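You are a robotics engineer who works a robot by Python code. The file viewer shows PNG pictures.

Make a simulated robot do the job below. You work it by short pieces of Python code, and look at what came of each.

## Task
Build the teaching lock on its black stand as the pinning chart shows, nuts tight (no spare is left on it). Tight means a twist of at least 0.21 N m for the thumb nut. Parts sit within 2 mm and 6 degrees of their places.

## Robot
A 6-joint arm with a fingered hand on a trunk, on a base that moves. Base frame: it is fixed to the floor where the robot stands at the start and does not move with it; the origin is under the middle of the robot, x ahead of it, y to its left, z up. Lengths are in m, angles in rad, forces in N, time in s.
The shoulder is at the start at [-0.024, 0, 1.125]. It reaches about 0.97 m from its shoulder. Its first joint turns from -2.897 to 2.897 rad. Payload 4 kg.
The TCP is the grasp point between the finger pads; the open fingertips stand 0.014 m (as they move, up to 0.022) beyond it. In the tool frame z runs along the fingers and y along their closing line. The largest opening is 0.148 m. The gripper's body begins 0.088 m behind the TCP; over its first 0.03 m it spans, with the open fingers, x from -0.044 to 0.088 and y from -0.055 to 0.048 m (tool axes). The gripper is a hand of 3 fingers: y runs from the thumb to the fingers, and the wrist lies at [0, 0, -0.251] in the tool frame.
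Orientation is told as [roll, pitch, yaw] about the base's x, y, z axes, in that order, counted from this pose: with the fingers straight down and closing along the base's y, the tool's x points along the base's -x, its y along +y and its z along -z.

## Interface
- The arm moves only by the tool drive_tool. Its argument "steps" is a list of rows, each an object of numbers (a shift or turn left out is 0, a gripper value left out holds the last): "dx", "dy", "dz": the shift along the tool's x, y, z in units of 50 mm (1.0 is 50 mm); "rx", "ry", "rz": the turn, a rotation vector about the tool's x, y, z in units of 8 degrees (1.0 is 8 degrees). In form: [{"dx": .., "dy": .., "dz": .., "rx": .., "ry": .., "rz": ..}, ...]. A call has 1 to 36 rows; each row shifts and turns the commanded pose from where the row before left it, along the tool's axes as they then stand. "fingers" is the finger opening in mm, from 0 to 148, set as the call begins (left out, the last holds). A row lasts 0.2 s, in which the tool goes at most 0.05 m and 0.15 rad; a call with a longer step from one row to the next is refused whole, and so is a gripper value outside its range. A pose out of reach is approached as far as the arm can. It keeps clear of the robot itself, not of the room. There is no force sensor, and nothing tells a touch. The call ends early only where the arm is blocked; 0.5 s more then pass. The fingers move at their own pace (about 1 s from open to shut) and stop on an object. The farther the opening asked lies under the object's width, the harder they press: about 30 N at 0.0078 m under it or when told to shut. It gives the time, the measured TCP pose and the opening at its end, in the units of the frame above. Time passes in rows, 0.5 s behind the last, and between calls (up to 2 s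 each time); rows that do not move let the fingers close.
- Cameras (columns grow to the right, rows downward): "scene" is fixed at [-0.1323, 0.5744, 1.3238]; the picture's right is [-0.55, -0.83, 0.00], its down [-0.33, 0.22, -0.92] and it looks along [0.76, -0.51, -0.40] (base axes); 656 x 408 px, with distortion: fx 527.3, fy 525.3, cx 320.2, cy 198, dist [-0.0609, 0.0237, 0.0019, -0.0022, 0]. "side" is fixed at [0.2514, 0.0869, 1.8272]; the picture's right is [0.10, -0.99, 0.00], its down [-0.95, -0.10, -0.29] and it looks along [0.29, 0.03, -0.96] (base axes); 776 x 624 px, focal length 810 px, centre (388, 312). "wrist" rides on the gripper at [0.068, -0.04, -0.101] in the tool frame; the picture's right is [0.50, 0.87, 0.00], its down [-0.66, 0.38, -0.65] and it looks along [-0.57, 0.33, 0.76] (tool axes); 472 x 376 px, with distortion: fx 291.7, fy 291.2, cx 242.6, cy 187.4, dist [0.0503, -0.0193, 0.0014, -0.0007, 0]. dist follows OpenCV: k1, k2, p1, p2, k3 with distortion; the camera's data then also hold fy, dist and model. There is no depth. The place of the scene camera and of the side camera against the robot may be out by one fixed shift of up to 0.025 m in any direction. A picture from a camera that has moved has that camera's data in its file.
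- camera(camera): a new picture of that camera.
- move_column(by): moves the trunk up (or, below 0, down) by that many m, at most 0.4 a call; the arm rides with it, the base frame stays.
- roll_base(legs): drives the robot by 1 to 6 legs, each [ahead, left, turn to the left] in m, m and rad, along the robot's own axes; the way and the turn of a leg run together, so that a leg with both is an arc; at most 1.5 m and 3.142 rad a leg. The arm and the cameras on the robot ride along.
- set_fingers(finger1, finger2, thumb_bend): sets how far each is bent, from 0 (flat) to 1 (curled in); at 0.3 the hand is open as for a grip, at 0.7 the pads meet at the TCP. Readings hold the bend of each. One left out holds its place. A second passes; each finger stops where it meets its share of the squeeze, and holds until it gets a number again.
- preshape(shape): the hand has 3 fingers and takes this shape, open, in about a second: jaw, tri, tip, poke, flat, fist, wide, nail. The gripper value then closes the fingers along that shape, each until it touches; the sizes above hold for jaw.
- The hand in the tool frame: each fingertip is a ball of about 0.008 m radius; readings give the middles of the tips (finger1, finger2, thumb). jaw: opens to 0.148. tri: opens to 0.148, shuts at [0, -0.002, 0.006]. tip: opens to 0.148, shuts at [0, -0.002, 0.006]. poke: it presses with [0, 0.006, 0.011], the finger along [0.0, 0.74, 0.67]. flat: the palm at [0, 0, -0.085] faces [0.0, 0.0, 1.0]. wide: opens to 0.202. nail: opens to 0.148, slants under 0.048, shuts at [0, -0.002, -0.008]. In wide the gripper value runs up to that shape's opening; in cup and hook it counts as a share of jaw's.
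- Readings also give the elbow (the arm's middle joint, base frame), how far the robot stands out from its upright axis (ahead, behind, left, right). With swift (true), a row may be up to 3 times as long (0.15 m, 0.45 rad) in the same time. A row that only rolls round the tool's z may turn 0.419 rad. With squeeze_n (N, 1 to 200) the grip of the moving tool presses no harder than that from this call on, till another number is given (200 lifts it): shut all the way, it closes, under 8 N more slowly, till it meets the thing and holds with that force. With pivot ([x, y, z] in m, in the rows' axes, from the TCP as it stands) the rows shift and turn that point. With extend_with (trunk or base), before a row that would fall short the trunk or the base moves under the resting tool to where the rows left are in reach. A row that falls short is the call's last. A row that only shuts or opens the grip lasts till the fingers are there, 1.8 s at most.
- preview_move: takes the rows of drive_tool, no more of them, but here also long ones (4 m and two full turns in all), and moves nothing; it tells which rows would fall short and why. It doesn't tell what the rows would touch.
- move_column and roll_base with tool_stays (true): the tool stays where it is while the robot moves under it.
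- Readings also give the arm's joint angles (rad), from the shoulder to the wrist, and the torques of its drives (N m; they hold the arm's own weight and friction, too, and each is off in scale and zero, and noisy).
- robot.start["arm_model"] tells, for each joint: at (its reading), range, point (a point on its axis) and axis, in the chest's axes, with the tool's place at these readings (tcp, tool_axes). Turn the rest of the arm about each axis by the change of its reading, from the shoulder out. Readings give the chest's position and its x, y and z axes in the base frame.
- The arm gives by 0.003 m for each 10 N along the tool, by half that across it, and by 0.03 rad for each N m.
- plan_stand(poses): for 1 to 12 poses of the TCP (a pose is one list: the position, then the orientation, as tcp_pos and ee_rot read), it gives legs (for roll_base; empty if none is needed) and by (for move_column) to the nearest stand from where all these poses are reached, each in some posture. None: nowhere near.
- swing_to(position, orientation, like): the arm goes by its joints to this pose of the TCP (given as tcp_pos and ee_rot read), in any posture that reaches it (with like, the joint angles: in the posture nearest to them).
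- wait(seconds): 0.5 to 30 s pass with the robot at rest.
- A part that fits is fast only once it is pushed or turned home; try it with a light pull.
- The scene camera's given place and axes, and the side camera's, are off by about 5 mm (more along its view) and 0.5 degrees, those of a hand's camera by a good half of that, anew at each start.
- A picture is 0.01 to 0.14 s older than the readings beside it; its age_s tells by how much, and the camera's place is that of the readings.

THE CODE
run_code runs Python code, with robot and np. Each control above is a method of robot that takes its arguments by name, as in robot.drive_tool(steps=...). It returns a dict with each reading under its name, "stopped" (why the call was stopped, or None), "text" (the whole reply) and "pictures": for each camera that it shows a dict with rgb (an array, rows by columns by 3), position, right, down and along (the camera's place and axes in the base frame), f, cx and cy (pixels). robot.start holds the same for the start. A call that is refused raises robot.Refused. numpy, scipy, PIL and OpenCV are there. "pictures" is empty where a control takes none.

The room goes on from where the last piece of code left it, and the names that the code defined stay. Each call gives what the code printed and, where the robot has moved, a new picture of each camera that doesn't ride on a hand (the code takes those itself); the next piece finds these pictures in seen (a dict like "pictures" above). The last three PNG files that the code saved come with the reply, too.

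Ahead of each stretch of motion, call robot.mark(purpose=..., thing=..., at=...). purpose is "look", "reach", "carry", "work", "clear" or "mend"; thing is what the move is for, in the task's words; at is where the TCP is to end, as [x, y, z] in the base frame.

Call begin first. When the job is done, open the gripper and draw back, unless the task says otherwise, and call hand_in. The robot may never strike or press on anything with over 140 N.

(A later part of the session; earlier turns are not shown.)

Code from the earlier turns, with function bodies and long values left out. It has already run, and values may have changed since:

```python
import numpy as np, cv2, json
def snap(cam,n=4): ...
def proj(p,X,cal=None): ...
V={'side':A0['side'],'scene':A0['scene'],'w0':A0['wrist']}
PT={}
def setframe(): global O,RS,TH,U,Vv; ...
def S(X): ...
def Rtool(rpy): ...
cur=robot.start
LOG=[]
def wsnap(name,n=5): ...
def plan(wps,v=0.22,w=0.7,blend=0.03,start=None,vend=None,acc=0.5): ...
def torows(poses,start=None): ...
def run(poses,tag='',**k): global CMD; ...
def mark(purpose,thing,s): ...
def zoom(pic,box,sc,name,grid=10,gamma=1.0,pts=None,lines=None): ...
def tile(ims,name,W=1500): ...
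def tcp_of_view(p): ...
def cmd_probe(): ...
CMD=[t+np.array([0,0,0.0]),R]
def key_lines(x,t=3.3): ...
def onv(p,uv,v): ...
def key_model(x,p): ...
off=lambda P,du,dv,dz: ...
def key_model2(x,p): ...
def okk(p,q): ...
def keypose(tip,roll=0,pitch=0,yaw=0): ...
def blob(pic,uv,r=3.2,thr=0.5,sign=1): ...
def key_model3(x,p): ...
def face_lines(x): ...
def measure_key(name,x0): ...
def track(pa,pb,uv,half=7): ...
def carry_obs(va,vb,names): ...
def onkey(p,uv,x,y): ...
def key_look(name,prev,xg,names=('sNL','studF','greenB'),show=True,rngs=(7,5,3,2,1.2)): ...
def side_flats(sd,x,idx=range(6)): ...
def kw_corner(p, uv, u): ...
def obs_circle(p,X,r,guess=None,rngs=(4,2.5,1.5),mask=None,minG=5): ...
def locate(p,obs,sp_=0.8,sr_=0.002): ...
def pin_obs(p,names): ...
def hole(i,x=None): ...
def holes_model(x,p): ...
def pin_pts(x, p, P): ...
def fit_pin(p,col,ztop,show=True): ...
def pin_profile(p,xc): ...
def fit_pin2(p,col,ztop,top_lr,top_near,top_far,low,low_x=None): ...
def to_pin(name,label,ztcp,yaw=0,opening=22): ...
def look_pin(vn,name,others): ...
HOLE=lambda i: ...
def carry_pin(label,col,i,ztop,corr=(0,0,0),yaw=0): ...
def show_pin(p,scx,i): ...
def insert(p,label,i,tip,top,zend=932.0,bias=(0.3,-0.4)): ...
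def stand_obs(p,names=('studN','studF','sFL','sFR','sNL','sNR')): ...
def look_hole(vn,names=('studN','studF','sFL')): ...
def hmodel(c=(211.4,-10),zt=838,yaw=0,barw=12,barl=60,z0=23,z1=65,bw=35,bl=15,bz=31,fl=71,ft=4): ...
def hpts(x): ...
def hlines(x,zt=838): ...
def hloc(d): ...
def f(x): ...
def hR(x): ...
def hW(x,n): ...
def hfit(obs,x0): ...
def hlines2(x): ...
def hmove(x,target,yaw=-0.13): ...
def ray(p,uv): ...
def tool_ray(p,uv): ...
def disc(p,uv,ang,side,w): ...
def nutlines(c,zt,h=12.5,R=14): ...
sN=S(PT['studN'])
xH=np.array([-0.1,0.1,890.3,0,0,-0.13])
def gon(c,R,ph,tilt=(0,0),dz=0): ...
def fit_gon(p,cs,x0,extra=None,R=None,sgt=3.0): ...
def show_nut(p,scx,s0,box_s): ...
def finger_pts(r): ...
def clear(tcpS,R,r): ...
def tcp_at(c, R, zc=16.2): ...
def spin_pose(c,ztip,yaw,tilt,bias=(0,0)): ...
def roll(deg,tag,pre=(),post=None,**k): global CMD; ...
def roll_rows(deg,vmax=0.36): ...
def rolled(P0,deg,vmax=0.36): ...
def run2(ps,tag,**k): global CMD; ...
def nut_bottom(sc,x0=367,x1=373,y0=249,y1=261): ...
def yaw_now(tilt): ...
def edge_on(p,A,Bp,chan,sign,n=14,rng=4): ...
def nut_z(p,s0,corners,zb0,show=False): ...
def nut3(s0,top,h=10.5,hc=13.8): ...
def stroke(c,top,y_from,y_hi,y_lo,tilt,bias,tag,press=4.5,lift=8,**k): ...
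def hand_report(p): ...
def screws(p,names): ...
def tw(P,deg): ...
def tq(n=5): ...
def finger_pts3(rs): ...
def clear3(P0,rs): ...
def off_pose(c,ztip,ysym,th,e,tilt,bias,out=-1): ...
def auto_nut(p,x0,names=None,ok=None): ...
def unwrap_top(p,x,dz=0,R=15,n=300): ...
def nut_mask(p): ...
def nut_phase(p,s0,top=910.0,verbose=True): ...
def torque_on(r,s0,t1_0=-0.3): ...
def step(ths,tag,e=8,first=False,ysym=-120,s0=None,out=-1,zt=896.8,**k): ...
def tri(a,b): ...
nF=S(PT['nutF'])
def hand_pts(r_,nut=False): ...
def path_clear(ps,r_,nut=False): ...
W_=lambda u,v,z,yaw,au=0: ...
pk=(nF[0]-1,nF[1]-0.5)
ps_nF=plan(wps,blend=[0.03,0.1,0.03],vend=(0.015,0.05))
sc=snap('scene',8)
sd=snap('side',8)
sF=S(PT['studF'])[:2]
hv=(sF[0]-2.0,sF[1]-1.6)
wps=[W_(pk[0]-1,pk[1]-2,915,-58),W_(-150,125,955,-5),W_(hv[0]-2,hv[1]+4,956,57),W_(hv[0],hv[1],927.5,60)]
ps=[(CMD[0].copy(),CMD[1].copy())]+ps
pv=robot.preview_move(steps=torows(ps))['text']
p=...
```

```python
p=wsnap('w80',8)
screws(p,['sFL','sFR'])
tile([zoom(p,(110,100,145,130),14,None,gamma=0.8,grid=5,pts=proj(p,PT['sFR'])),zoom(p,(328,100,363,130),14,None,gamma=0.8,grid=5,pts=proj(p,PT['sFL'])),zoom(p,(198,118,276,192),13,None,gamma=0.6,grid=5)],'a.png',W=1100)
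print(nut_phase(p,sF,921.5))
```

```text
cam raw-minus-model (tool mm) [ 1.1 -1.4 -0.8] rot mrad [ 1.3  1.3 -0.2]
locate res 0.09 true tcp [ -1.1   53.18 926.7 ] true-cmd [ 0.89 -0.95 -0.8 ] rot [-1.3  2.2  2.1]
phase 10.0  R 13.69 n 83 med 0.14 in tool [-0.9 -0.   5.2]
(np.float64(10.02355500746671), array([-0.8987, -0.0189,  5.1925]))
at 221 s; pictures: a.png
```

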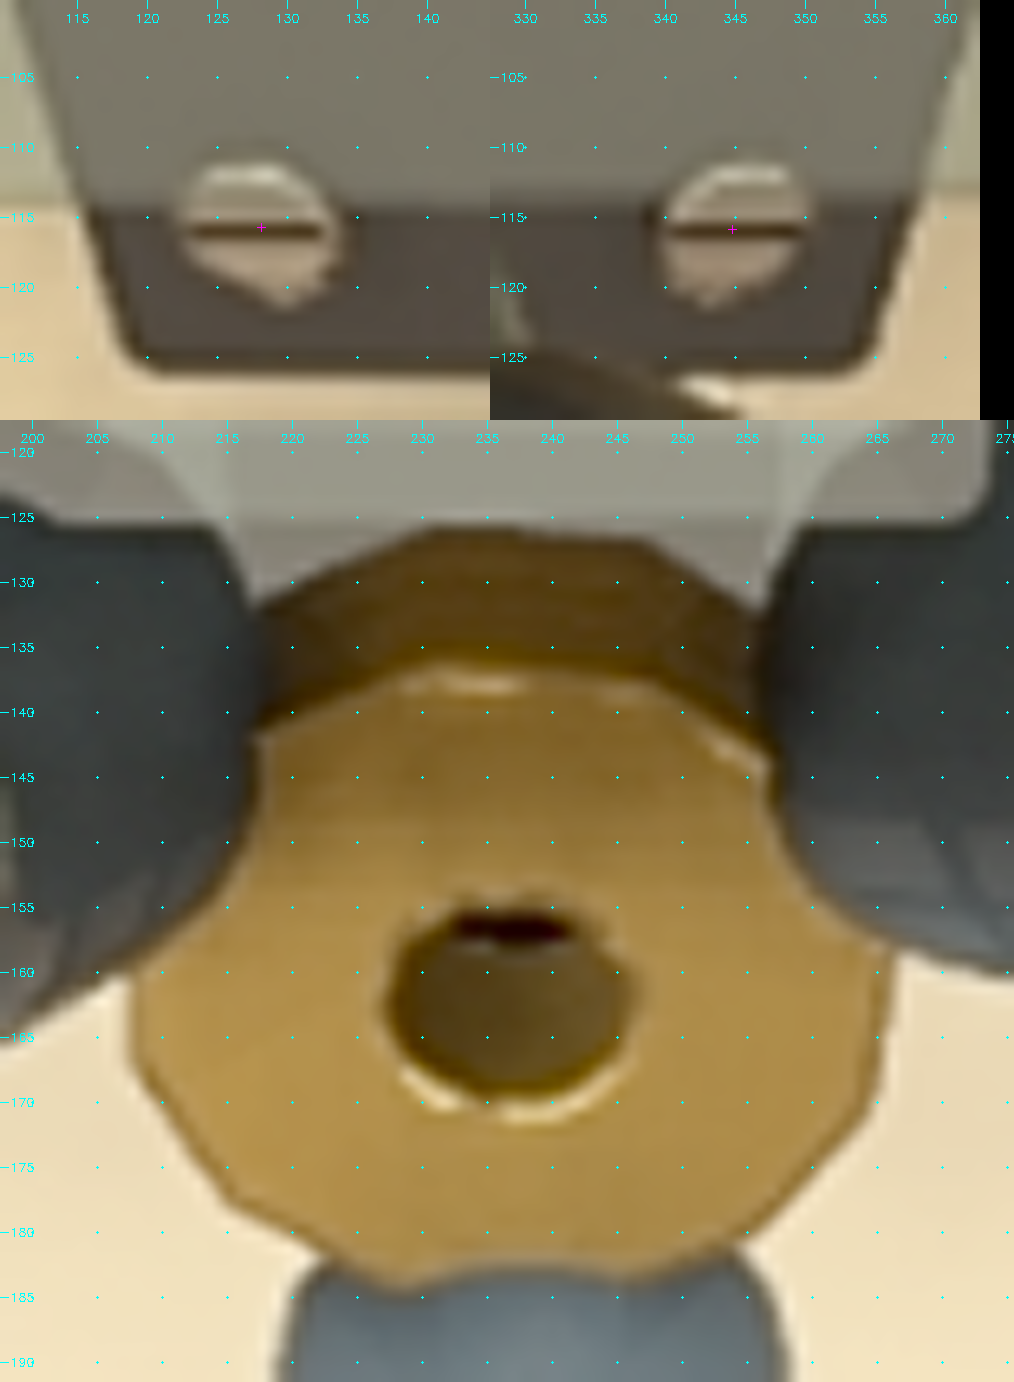

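```python
x=fit_gon(p,[(230.6,136.2),(247.6,137.6),(264.7,171.0),(255.6,180.7),(228,184.5),(215.2,177.8),(207.5,166.8)],(-0.6,54,921.5,13.75),R=13.75)
for top in (920.5,921.5,922.5):
    ph,tp=nut_phase(p,sF,top); t,R=tcp_of_view(p); print(top,np.round(S(t+R@tp/1000),2))
br=[np.array([[-15.75,33.5,920.9],[15.75,33.5,920.9],[15.75,11.5,920.9],[-15.75,11.5,920.9],[-15.75,33.5,920.9]]),np.array([[-59.6,11.5,954.7],[59.6,11.5,954.7],[59.6,-11.5,954.7],[-59.6,-11.5,954.7],[-59.6,11.5,954.7]])]
g=gon(x[:3],x[3],x[4],x[5:7]); g2=gon(x[:3],x[3],x[4],x[5:7],-10.5)
tile([zoom(p,(180,70,295,195),8,None,gamma=0.6,lines=br+[np.vstack([g,g[:1]]),np.vstack([g2,g2[:1]])]),zoom(p,(0,60,60,130),6,None,lines=br),zoom(p,(412,60,472,130),6,None,lines=br)],'a.png',W=1700)
# the same measure on the near nut when it was held
print([ (k,np.round(S(V[k]['tcp']),1)) for k in V if k[0]=='w' and 54<=int(k[1:])<=62])
```

```text
nut [ -0.72  53.24 921.92  13.75  10.53   1.37   0.89] rms 0.14
phase 9.6  R 13.82 n 82 med 0.15 in tool [-1.5  0.3  6.2]
920.5 [ -0.61  54.64 920.5 ]
phase 10.0  R 13.69 n 83 med 0.14 in tool [-0.9 -0.   5.2]
921.5 [ -0.65  53.95 921.5 ]
phase 9.3  R 13.53 n 83 med 0.15 in tool [-0.3 -0.4  4.2]
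922.5 [ -0.65  53.25 922.5 ]
[('w54', array([ -0.2, -57.1, 938.2])), ('w55', array([ -0.8, -57.4, 929.9])), ('w56', array([  0.5, -54.9, 932.2])), ('w57', array([ -0.5, -57.6, 932. ])), ('w58', array([  0. , -58.7, 930.6])), ('w59', array([ -0.8, -56.5, 929.5])), ('w60', array([ -0.1, -58.4, 930.1])), ('w61', array([ -0.9, -59.1, 928.5])), ('w62', array([  1.9, -57.7, 926.1]))]
at 221 s; pictures: a.png
```

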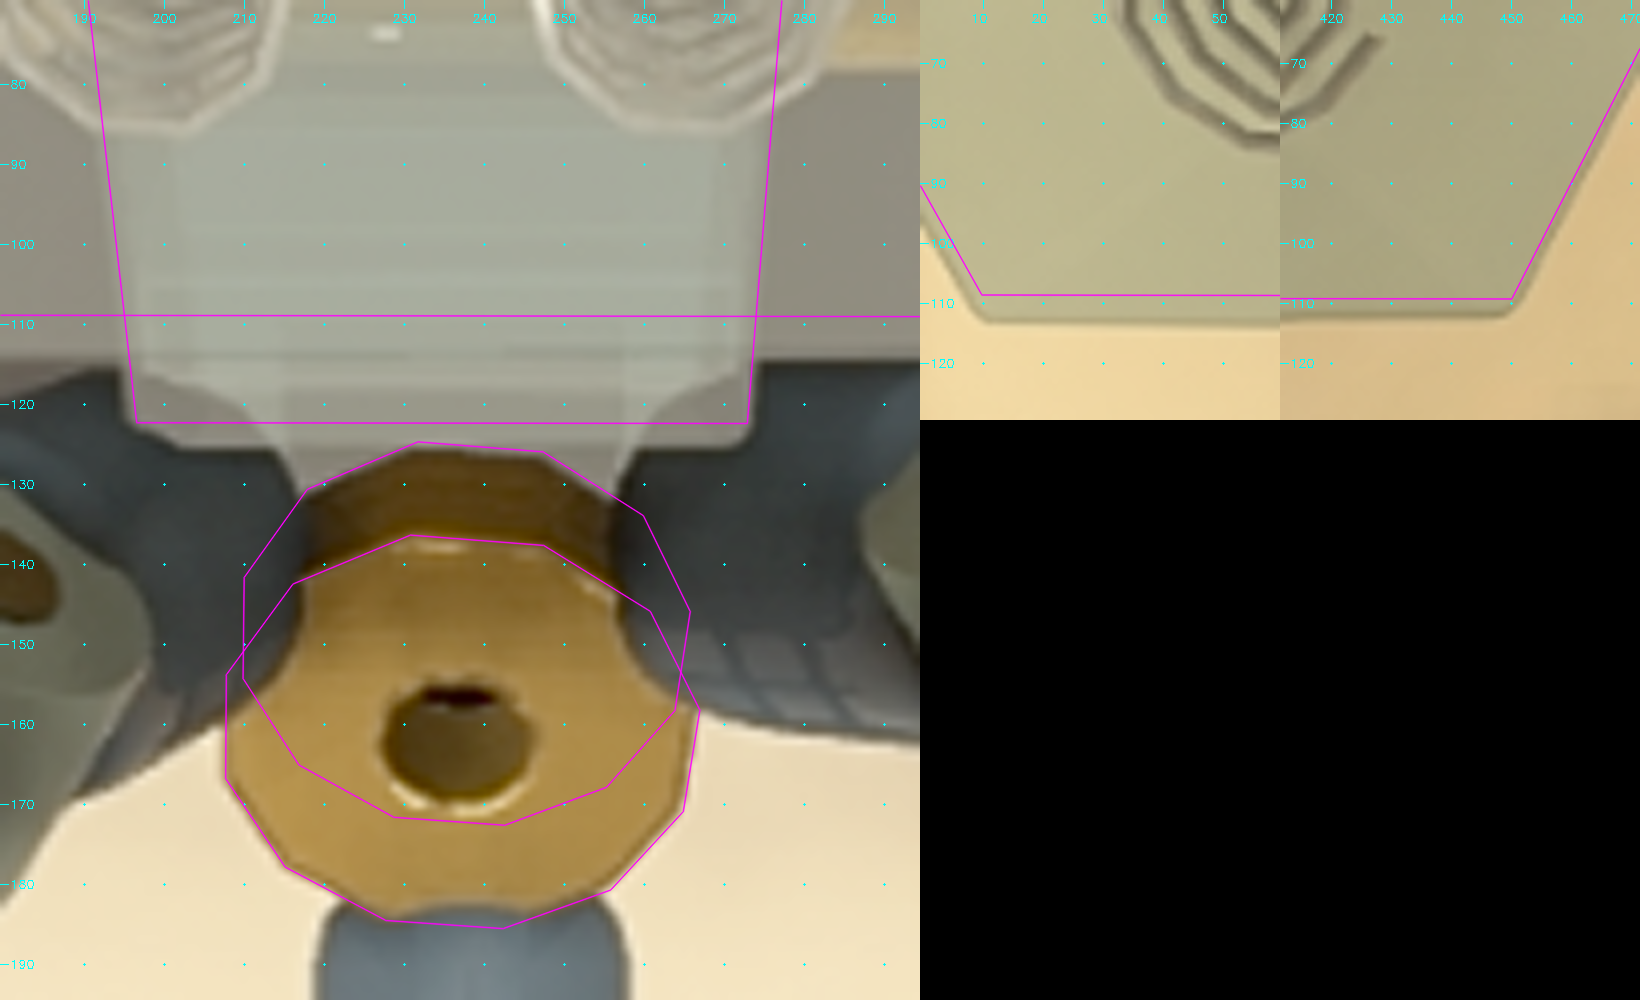

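```python
c0=np.array(hv)+np.array([0.7,2.2])
ps=[W_(c0[0],c0[1],z,60) for z in (927.2,925.5,923,920.8,919.6)]
mark('carry','far thumb nut',(c0[0],c0[1],919.6))
r=run2(ps,'nut onto far stud')
p=wsnap('w81',6); screws(p,['sFL','sFR'])
for top in (915,916,917,918):
    ph,tp=nut_phase(p,sF,top); t,R=tcp_of_view(p); print(top,np.round(S(t+R@tp/1000),2))
show_nut(p,snap('scene'),sF,(280,195,340,260))
```

```text
nut onto far stud t 222.3 stop None tcp [0.5584 0.1363 0.9211] S [ -0.5  55.7 921.1] rpy [0.06 0.   1.66] open 0.0229 jaw bend [0.65, 0.65, 0.63]
   tips [[15.6, 8.5, 5.4], [-16.7, 9.2, 5.8], [-0.3, -19.2, 6.3]] q [-0.248, 0.463, 0.0, 1.869, -0.049, 0.684, -1.318] tau [-0.57, -16.88, 0.03, -5.29, -0.12, -0.33, 0.02]
   rows 5 meas-cmd S mm [ 0.8 -0.6  1.5] mrad [0.5 0.9 2.9]
cam raw-minus-model (tool mm) [ 1.   0.9 -0.2] rot mrad [ 3.8  2.  -0.7]
locate res 0.01 true tcp [ -0.58  55.09 920.41] true-cmd [ 0.71 -1.24  0.81] rot [0.4 0.9 2.9]
phase 7.3  R 13.71 n 82 med 0.34 in tool [-1.2  0.2  5.4]
915 [ -0.18  56.2  915.  ]
phase 5.5  R 13.56 n 82 med 0.48 in tool [-0.6 -0.1  4.4]
916 [ -0.2   55.55 916.  ]
phase 7.0  R 13.44 n 80 med 0.40 in tool [ 0.1 -0.5  3.4]
917 [ -0.24  54.78 917.  ]
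phase 5.9  R 13.28 n 80 med 0.42 in tool [ 0.7 -0.8  2.4]
918 [ -0.24  54.12 918.  ]
at 222 s; pictures: scene, side, a.png
```

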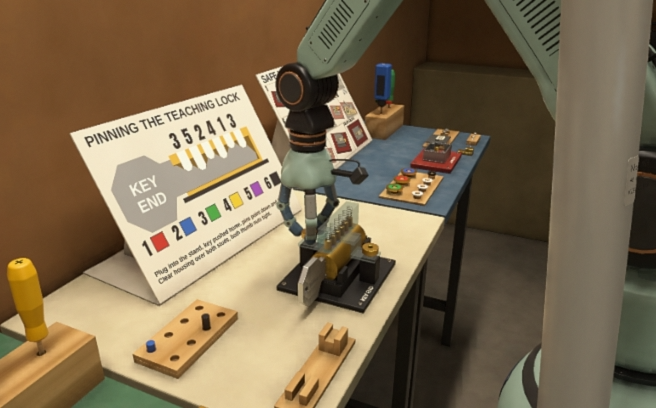

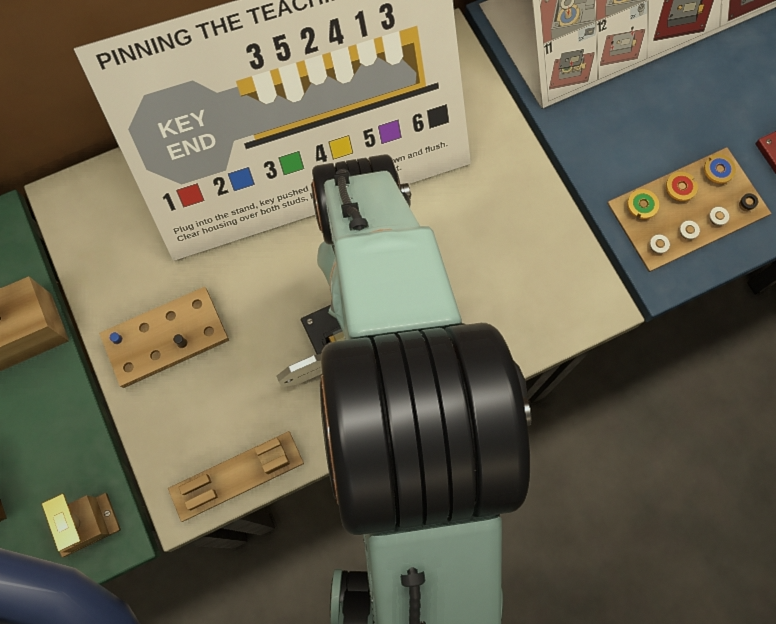

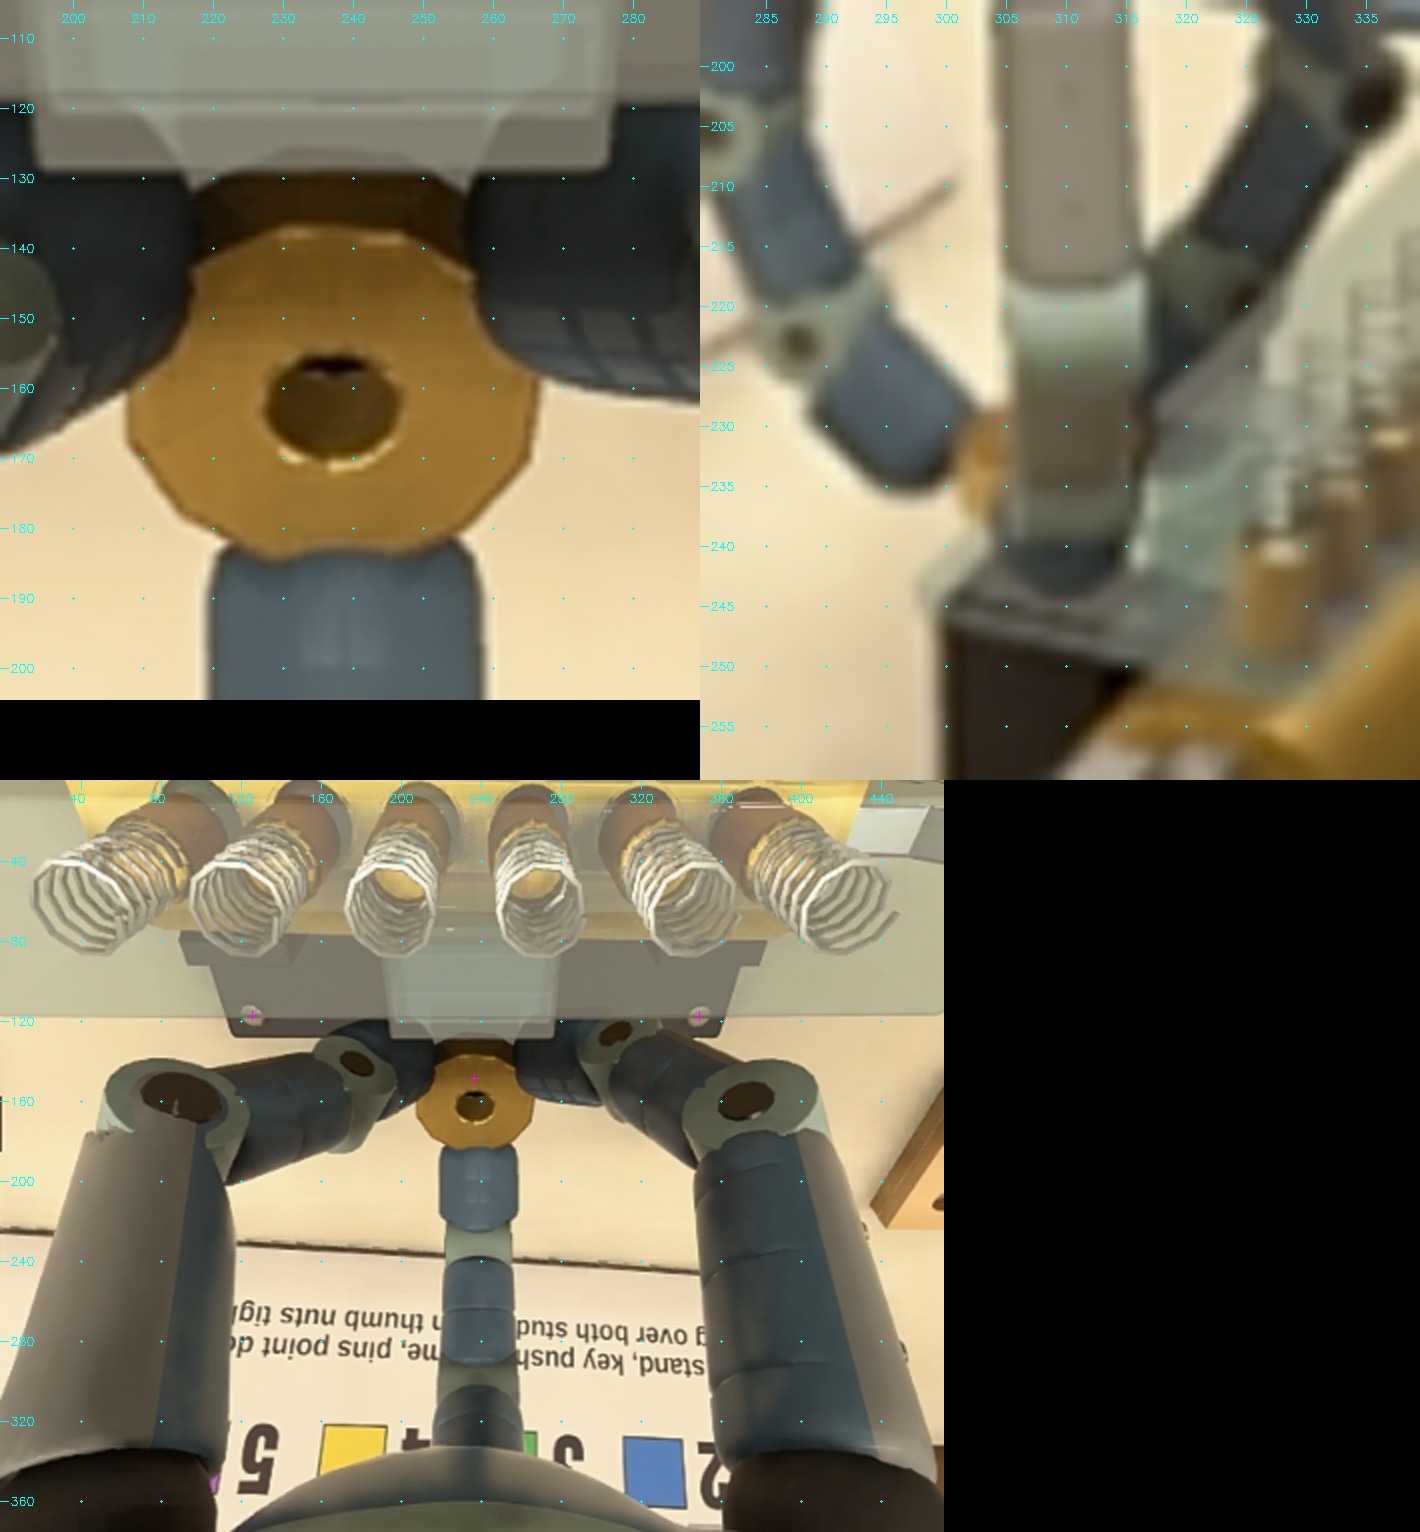

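```python
ps=[W_(c0[0],c0[1],z,60) for z in (918.3,917.3)]
mark('work','far thumb nut',(c0[0],c0[1],917.3))
r=run2(ps,'far nut to thread')
p=wsnap('w82',6); screws(p,['sFL','sFR'])
tile([zoom(V['w81'],(198,118,276,192),9,None,gamma=0.6,grid=5),zoom(p,(198,118,276,192),9,None,gamma=0.6,grid=5),zoom(V['w53'],(198,118,276,192),9,None,gamma=0.6,grid=5),zoom(V['w54'],(198,88,276,162),9,None,gamma=0.6,grid=5)],'a.png',W=1500)
print([ (k,np.round(S(V[k]['tcp']),1)) for k in V if k[0]=='w' and 50<=int(k[1:])<=55])
```

```text
far nut to thread t 222.7 stop None tcp [0.5585 0.1361 0.9206] S [ -0.2  55.7 920.6] rpy [0.06 0.   1.66] open 0.0234 jaw bend [0.64, 0.65, 0.63]
   tips [[16.8, 9.2, 5.2], [-16.0, 8.9, 4.3], [-0.1, -19.0, 5.5]] q [-0.248, 0.464, 0.0, 1.869, -0.049, 0.684, -1.318] tau [0.04, -14.5, 0.18, -4.9, -0.2, -0.56, -0.02]
   rows 2 meas-cmd S mm [ 1.1 -0.6  3.3] mrad [0.5 0.9 2.9]
cam raw-minus-model (tool mm) [ 0.6 -1.1  0.8] rot mrad [ 2.   1.6 -0.6]
locate res 0.02 true tcp [ -0.31  55.18 919.86] true-cmd [ 0.98 -1.15  2.56] rot [0.4 0.9 2.8]
[('w50', array([-238.6,   11.6,  856.3])), ('w51', array([  1.2, -54.9, 925.8])), ('w52', array([ -2.2, -57.8, 919.5])), ('w53', array([ -2.2, -56.8, 920. ])), ('w54', array([ -0.2, -57.1, 938.2])), ('w55', array([ -0.8, -57.4, 929.9]))]
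at 223 s; pictures: scene, side, a.png
```

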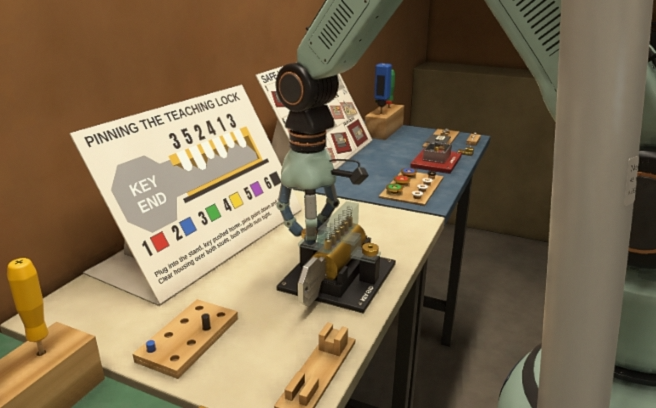

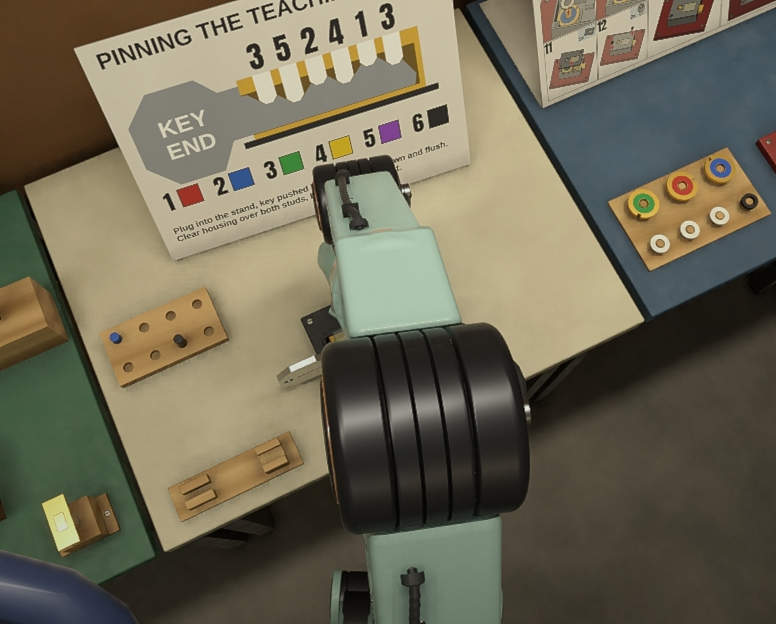

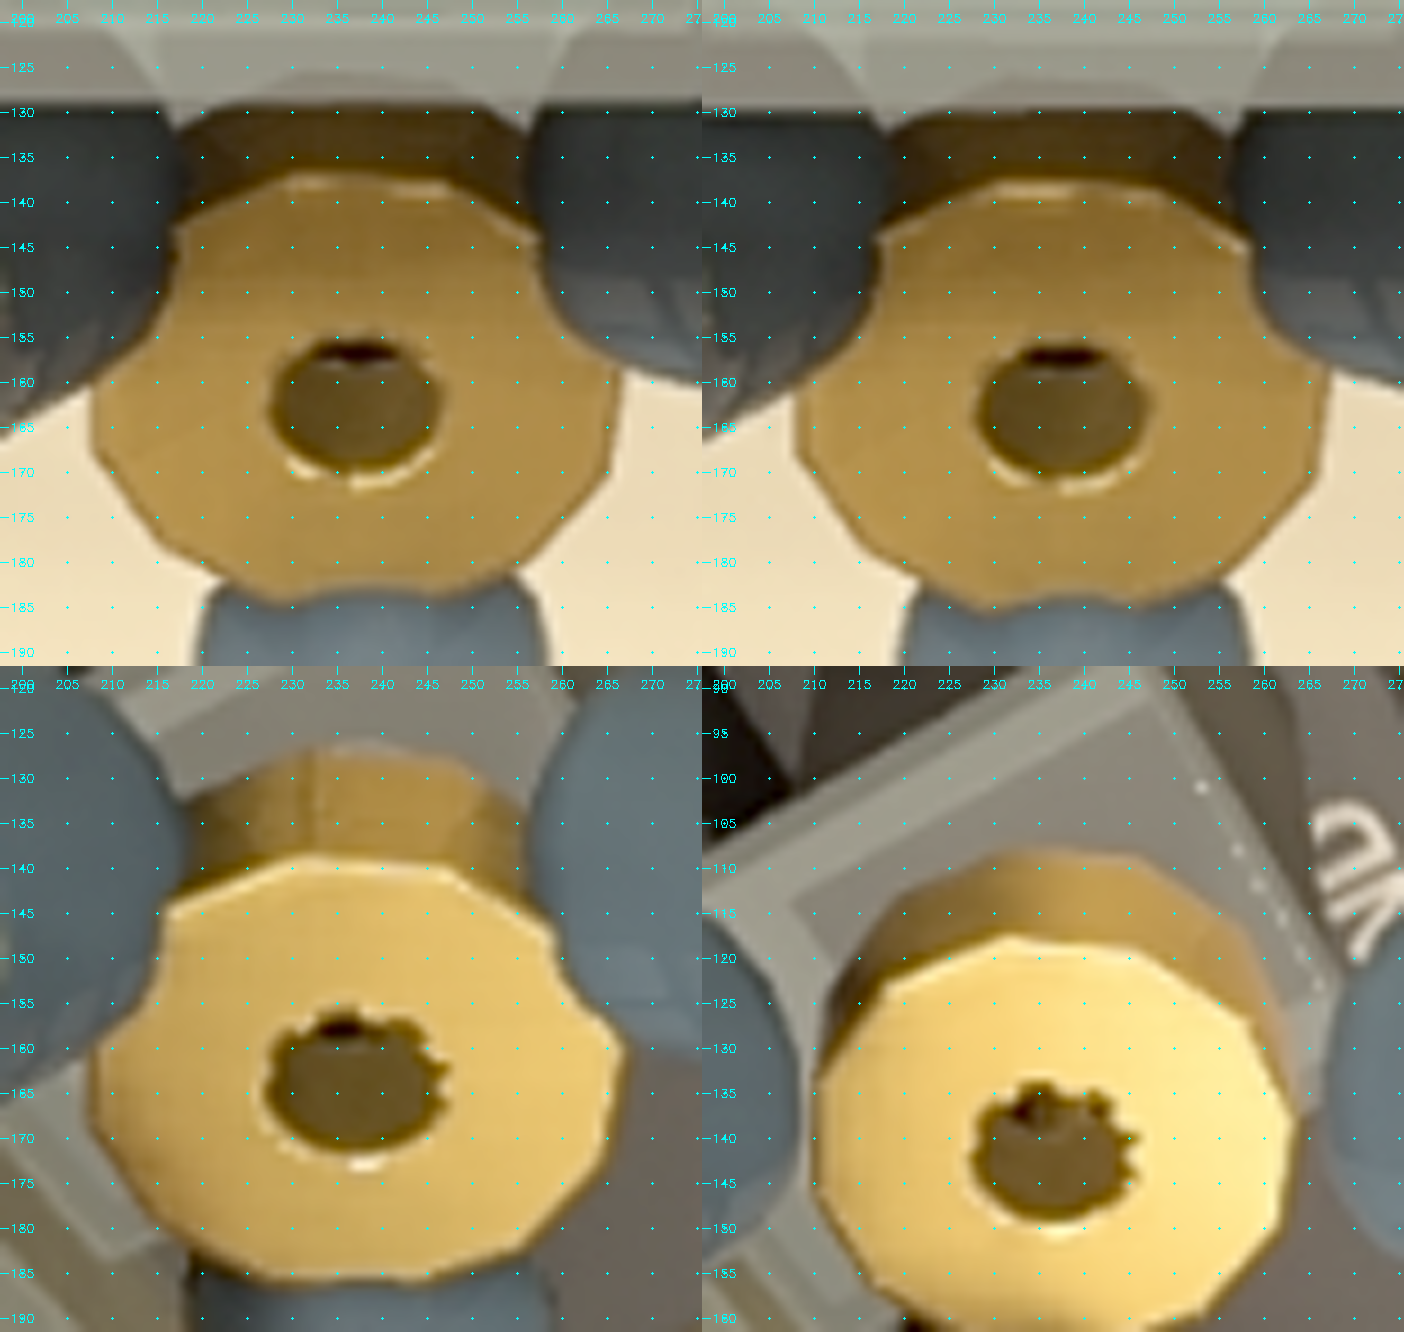

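```python
def spin_clear(c,top,tilt,sh):
    out=[]
    for yaw in range(0,120,5):
        P=spin_pose(c,top,yaw,tilt); P=(P[0]-RS@np.array([0,sh,0])/1000,P[1]); d=clear3(P,(9.5,9.5,9.5)); out.append((d['bar'][0],d['bridge'][0]))
    return np.min(out,0)
print('near',[(top,t,spin_clear(sN,top-1,t,0.9).tolist()) for top,t in ((914,3),(913,4),(912,6),(911,7),(910,8))])
for top in (914,913,912,911,910):
    print('far',top,[(t,spin_clear(sF,top-1,-t,0.9).tolist()) for t in (4,6,8,10)])
print([(t,np.round(np.degrees(np.arccos(-Rtool(l['ee_rot'])[2,2])),1),l['joint angles'][6],l['joint torques'][1]) for t,l in LOG if t.startswith('turn') or t.startswith('tips')])
print(cur["joints allow a turn about the tool's z of"])
```

```text
near [(914, 3, [3.5, 3.3]), (913, 4, [4.1, 3.0]), (912, 6, [5.7, 3.2]), (911, 7, [6.4, 2.9]), (910, 8, [7.0, 2.8])]
far 914 [(4, [3.2, 2.3]), (6, [5.2, 3.0]), (8, [7.1, 3.7]), (10, [9.0, 4.3])]
far 913 [(4, [2.7, 1.8]), (6, [4.8, 2.4]), (8, [6.8, 3.1]), (10, [8.7, 3.8])]
far 912 [(4, [2.3, 1.2]), (6, [4.3, 2.0]), (8, [6.3, 2.6]), (10, [8.4, 3.3])]
far 911 [(4, [2.0, 0.5]), (6, [4.0, 1.3]), (8, [6.0, 2.1]), (10, [8.0, 2.8])]
far 910 [(4, [1.5, -0.1]), (6, [3.6, 0.7]), (8, [5.6, 1.5]), (10, [7.6, 2.2])]
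[('tips on nut', np.float64(3.0), -2.515, -10.26), ('turn 1a', np.float64(3.1), -0.407, -6.86), ('turn 1b', np.float64(5.2), 2.716, -8.21), ('turn 2', np.float64(6.0), 2.899, -8.28), ('turn 3', np.float64(6.8), 2.845, -8.22), ('turn 4', np.float64(6.7), 2.843, -7.97), ('turn 5', np.float64(7.7), 2.806, -7.38), ('turn 6', np.float64(8.3), 2.796, -8.05)]
[4.189, -1.571]
at 223 s; pictures: none, as the robot has not moved
```

```python
biasF=(-1.1,1.1)
ps=[W_(c0[0],c0[1],919.3,60),W_(c0[0],c0[1],924,60),spin_pose(sF,915.5,60,-2.5,biasF),spin_pose(sF,922.8,60,-5,biasF)]
ps=[(CMD[0].copy(),CMD[1].copy())]+ps
mark('work','far thumb nut',S(ps[-1][0]))
r=run2(ps,'off far rim',fingers=33.0)
p=wsnap('w83',6); screws(p,['sFL','sFR'])
for top in (915,):
    ph,tp=nut_phase(p,sF,top); t,R=tcp_of_view(p); print(top,np.round(S(t+R@tp/1000),2))
hand_report(p); print(cur["joints allow a turn about the tool's z of"])
show_nut(p,snap('scene'),sF,(280,195,340,260))
```

```text
off far rim t 224.8 stop None tcp [0.5608 0.1378 0.9412] S [ -0.5  58.6 941.2] rpy [-2.52  4.18  1.6 ] open 0.0341 jaw bend [0.61, 0.61, 0.6]
   tips [[21.5, 12.0, 6.1], [-20.9, 12.0, 6.3], [0.0, -24.2, 5.0]] q [-0.264, 0.468, 0.0, 1.78, -0.08, 0.846, -1.283] tau [-0.62, -17.38, 0.01, -5.94, -0.1, 0.18, -0.06]
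   rows 5 meas-cmd S mm [0.6 0.1 0.3] mrad [ 2.1 -1.5  3.6]
cam raw-minus-model (tool mm) [ 2.3 -1.4  0.4] rot mrad [ 1.4 -0.1  0.4]
locate res 0.14 true tcp [ -0.04  58.83 941.25] true-cmd [1.05 0.41 0.32] rot [ 2.1 -2.1  4.8]
phase 11.2  R 13.75 n 120 med 0.13 in tool [-0.6  0.5 26.3]
915 [ -0.11  57.36 915.  ]
tip centre [  0.01  57.3  923.32] cmd [ -1.09  56.85 923.  ]
[4.189, -1.745]
at 225 s; pictures: scene, side, a.png
```

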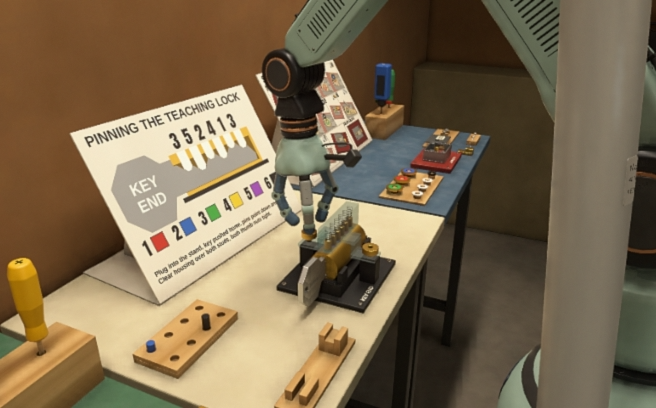

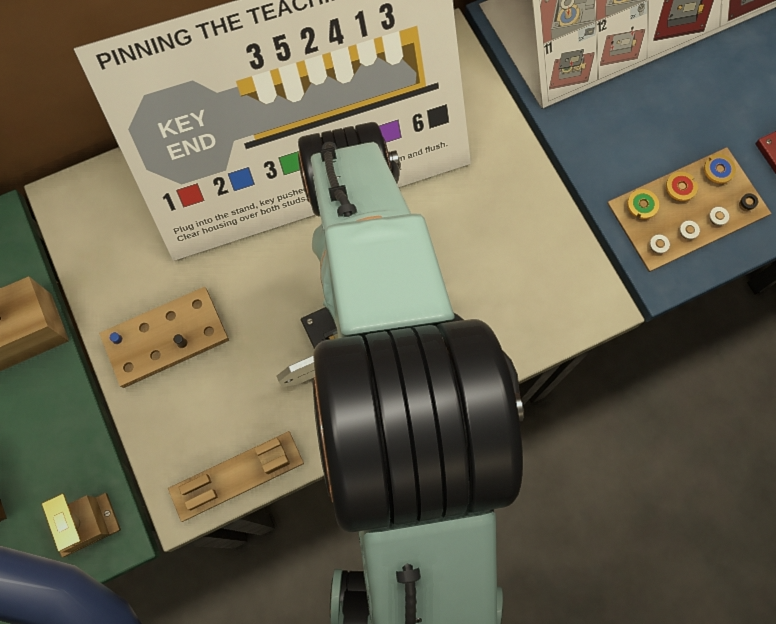

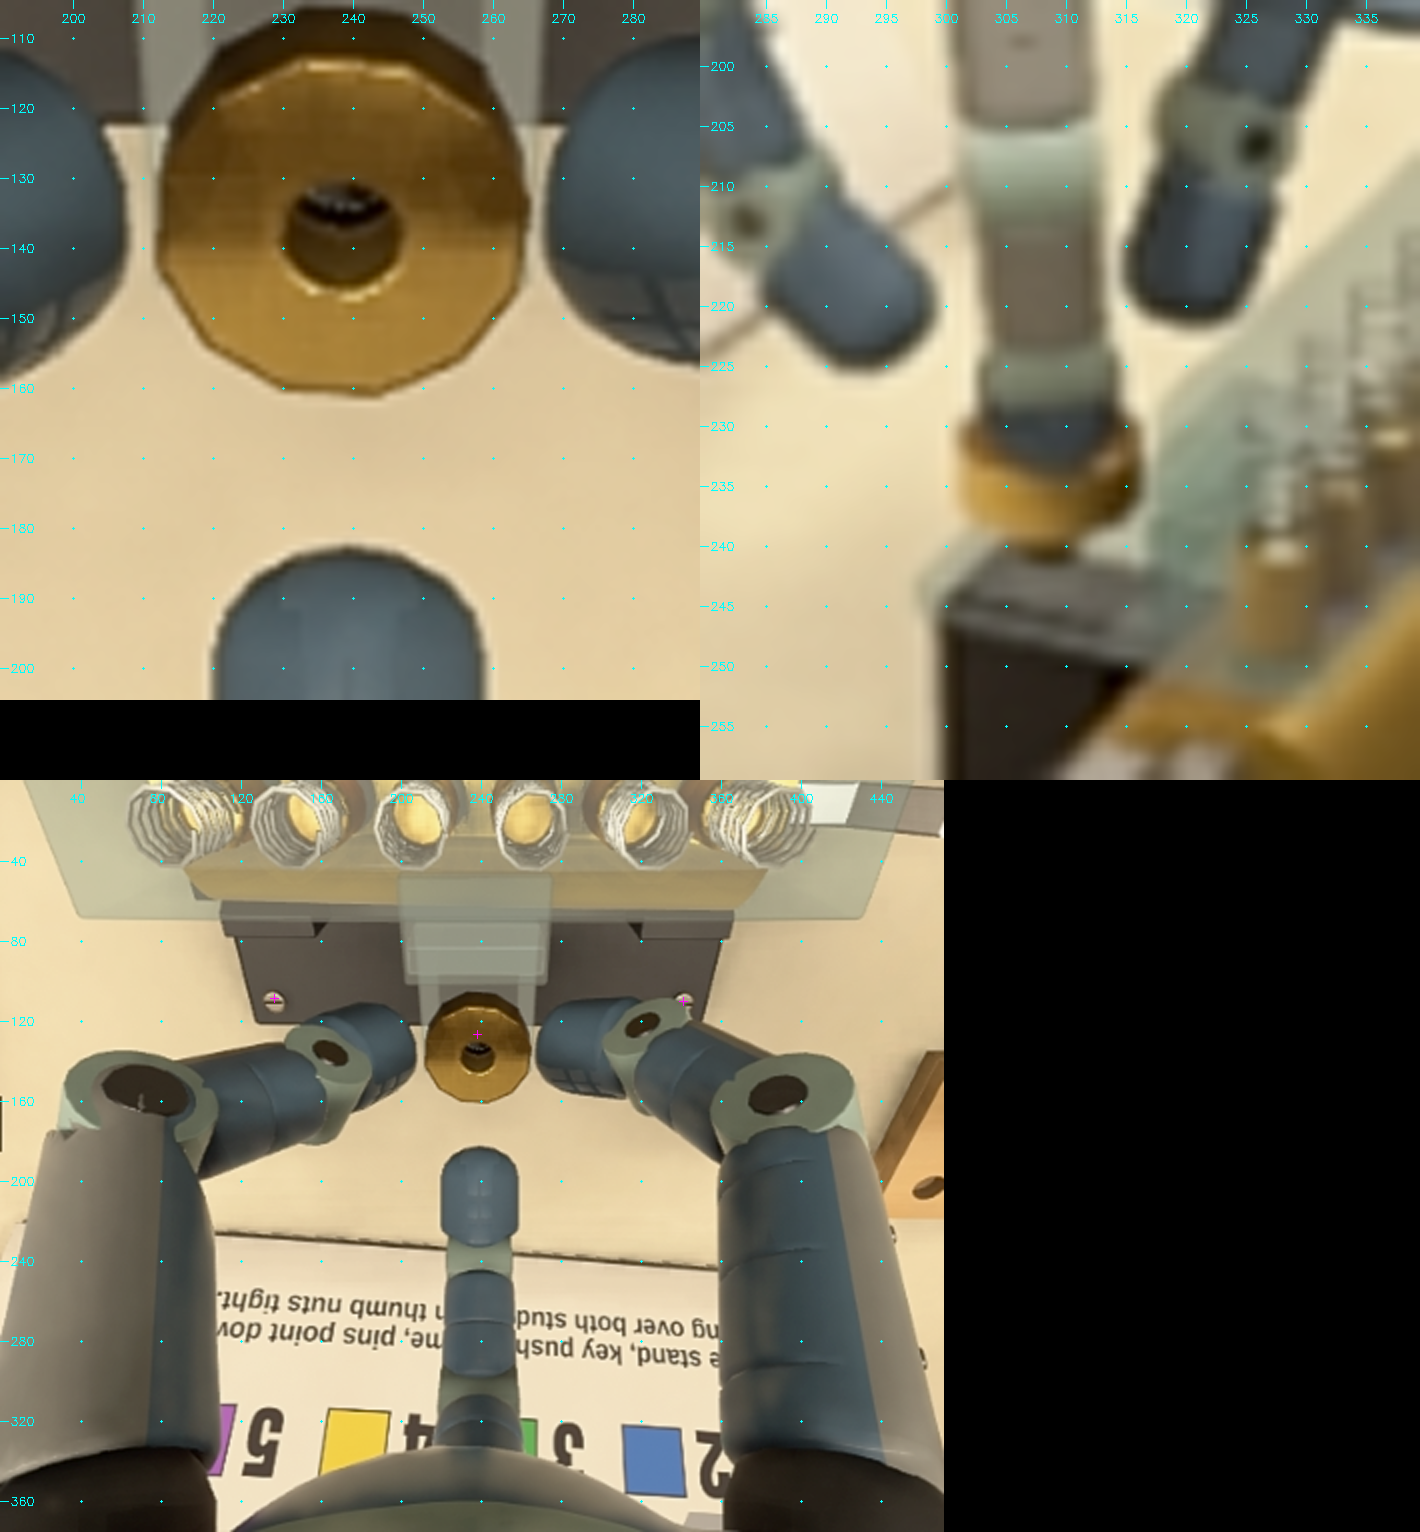

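```python
tile([zoom(p,(120,95,155,125),14,None,gamma=0.8,grid=5,pts=proj(p,PT['sFR'])),zoom(p,(324,95,359,125),14,None,gamma=0.8,grid=5,pts=proj(p,PT['sFL'])),zoom(p,(195,88,283,168),12,None,gamma=0.6,grid=5,lines=[b_+[0,1.2,0] for b_ in br])],'a.png',W=1100)
```

```text
at 225 s; pictures: a.png
```

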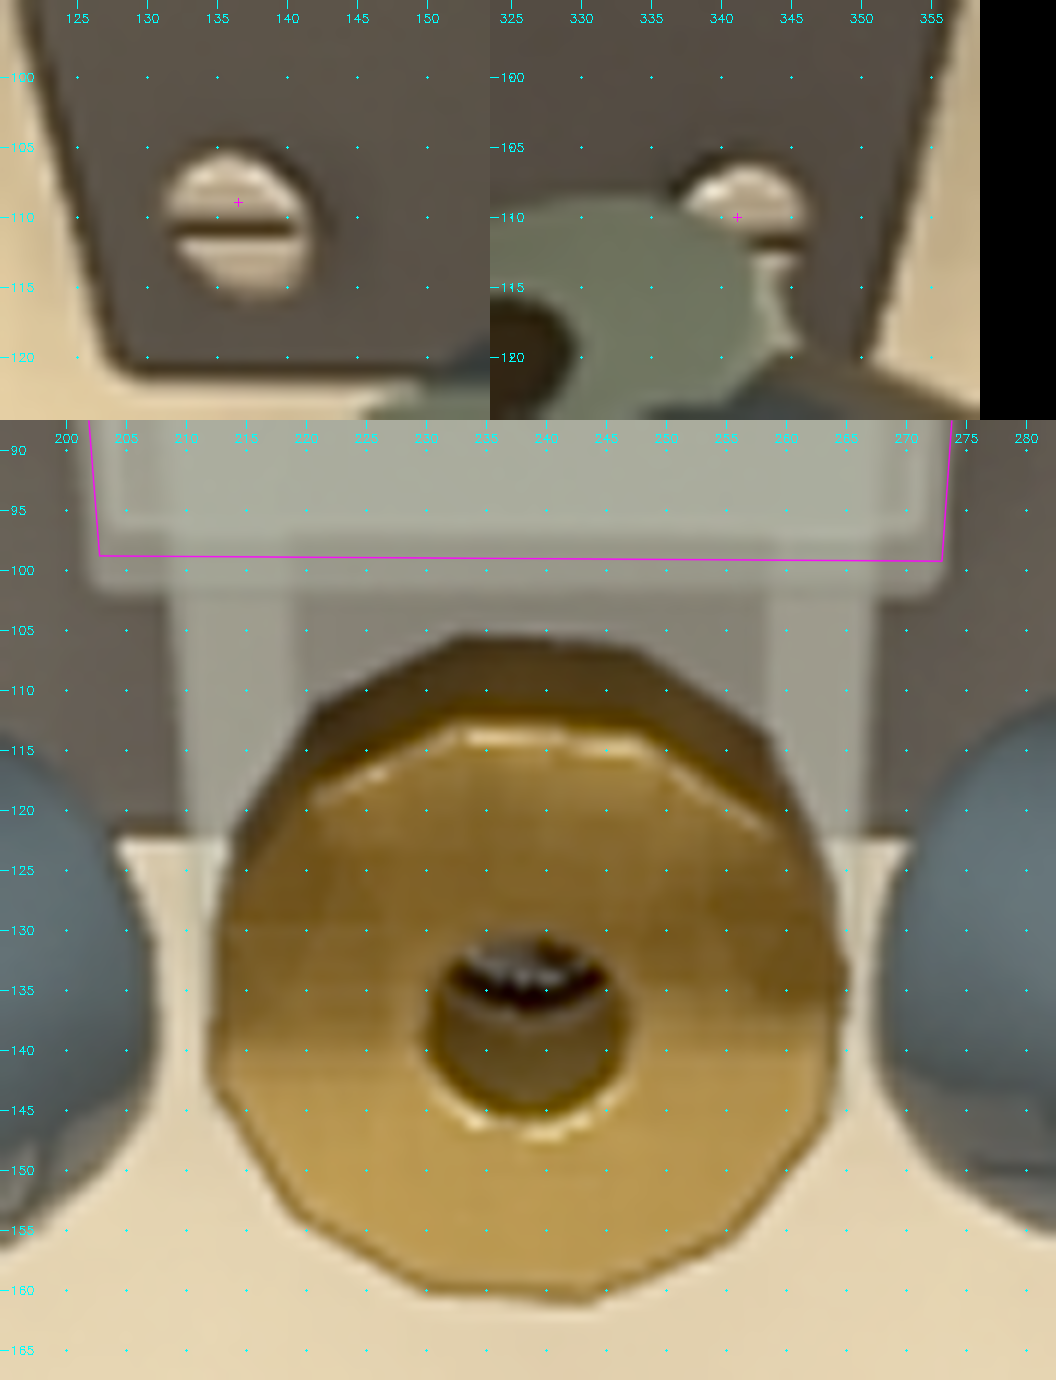

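```python
locate(p,{'sFR':np.array([136.6,110.9]),'sFL':np.array([341.3,111.9])},sp_=1.5)
x=fit_gon(p,[(232.5,112.6),(247.8,113.6),(263.3,146.4),(255.5,156.3),(243.6,161.4),(229.5,160.3),(218.5,153.6),(211.9,142.4),(265.2,134)],(0,55.7,915,13.75),R=13.75); hand_report(p)
top=915.2
Pu=(CMD[0].copy(),CMD[1].copy()); Pd=spin_pose(sF,top-5,150,-5,biasF)
ps=[Pu]+rolled(Pu,-90,0.415)+[spin_pose(sF,top+0.5,150,-5,biasF),Pd]+rolled(Pd,327,0.39)
pv=robot.preview_move(steps=torows(ps))['text']; print(len(ps),pv[:300])
if pv.startswith('every row') and abs(x[1]-sF[1])<0.8:
    mark('work','far thumb nut',S(Pd[0]))
    r=run2(ps,'far turn 1',fingers=4.0,squeeze_n=200)
    p=wsnap('w84',4); sc=snap('scene')
    show_nut(p,sc,sF,(280,195,340,260))
```

```text
locate res 0.08 true tcp [  0.03  57.79 940.39] true-cmd [ 1.12 -0.62 -0.54] rot [ 1.9 -1.8  4.1]
nut [  0.01  55.15 915.85  13.75  10.84   0.06   0.87] rms 0.18
tip centre [  0.07  56.26 922.46] cmd [ -1.09  56.85 923.  ]
24 every row is in reach
fingertips at the last pose, as now bent (base frame): [[0.562, 0.113, 0.923], [0.538, 0.148, 0.924], [0.58, 0.151, 0.921]]
far turn 1 t 231.1 stop None tcp [0.5604 0.1389 0.9324] S [ -1.6  58.8 932.4] rpy [  4.98  -0.4  124.96] open 0.0056 jaw bend [0.68, 0.68, 0.69]
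   tips [[10.3, 5.0, 6.7], [-9.4, 6.1, 5.4], [0.1, -9.8, 4.7]] q [-0.262, 0.489, 0.0, 1.777, -0.075, 0.834, 2.845] tau [0.26, -13.51, 0.18, -4.31, -0.39, -0.53, 0.0]
   rows 24 meas-cmd S mm [-0.5  0.4  4.1] mrad [0.  2.4 8.3]
cam raw-minus-model (tool mm) [ 1.2  1.7 -0.1] rot mrad [-0.5 -0.2 -2.3]
at 231 s; pictures: scene, side, a.png
```

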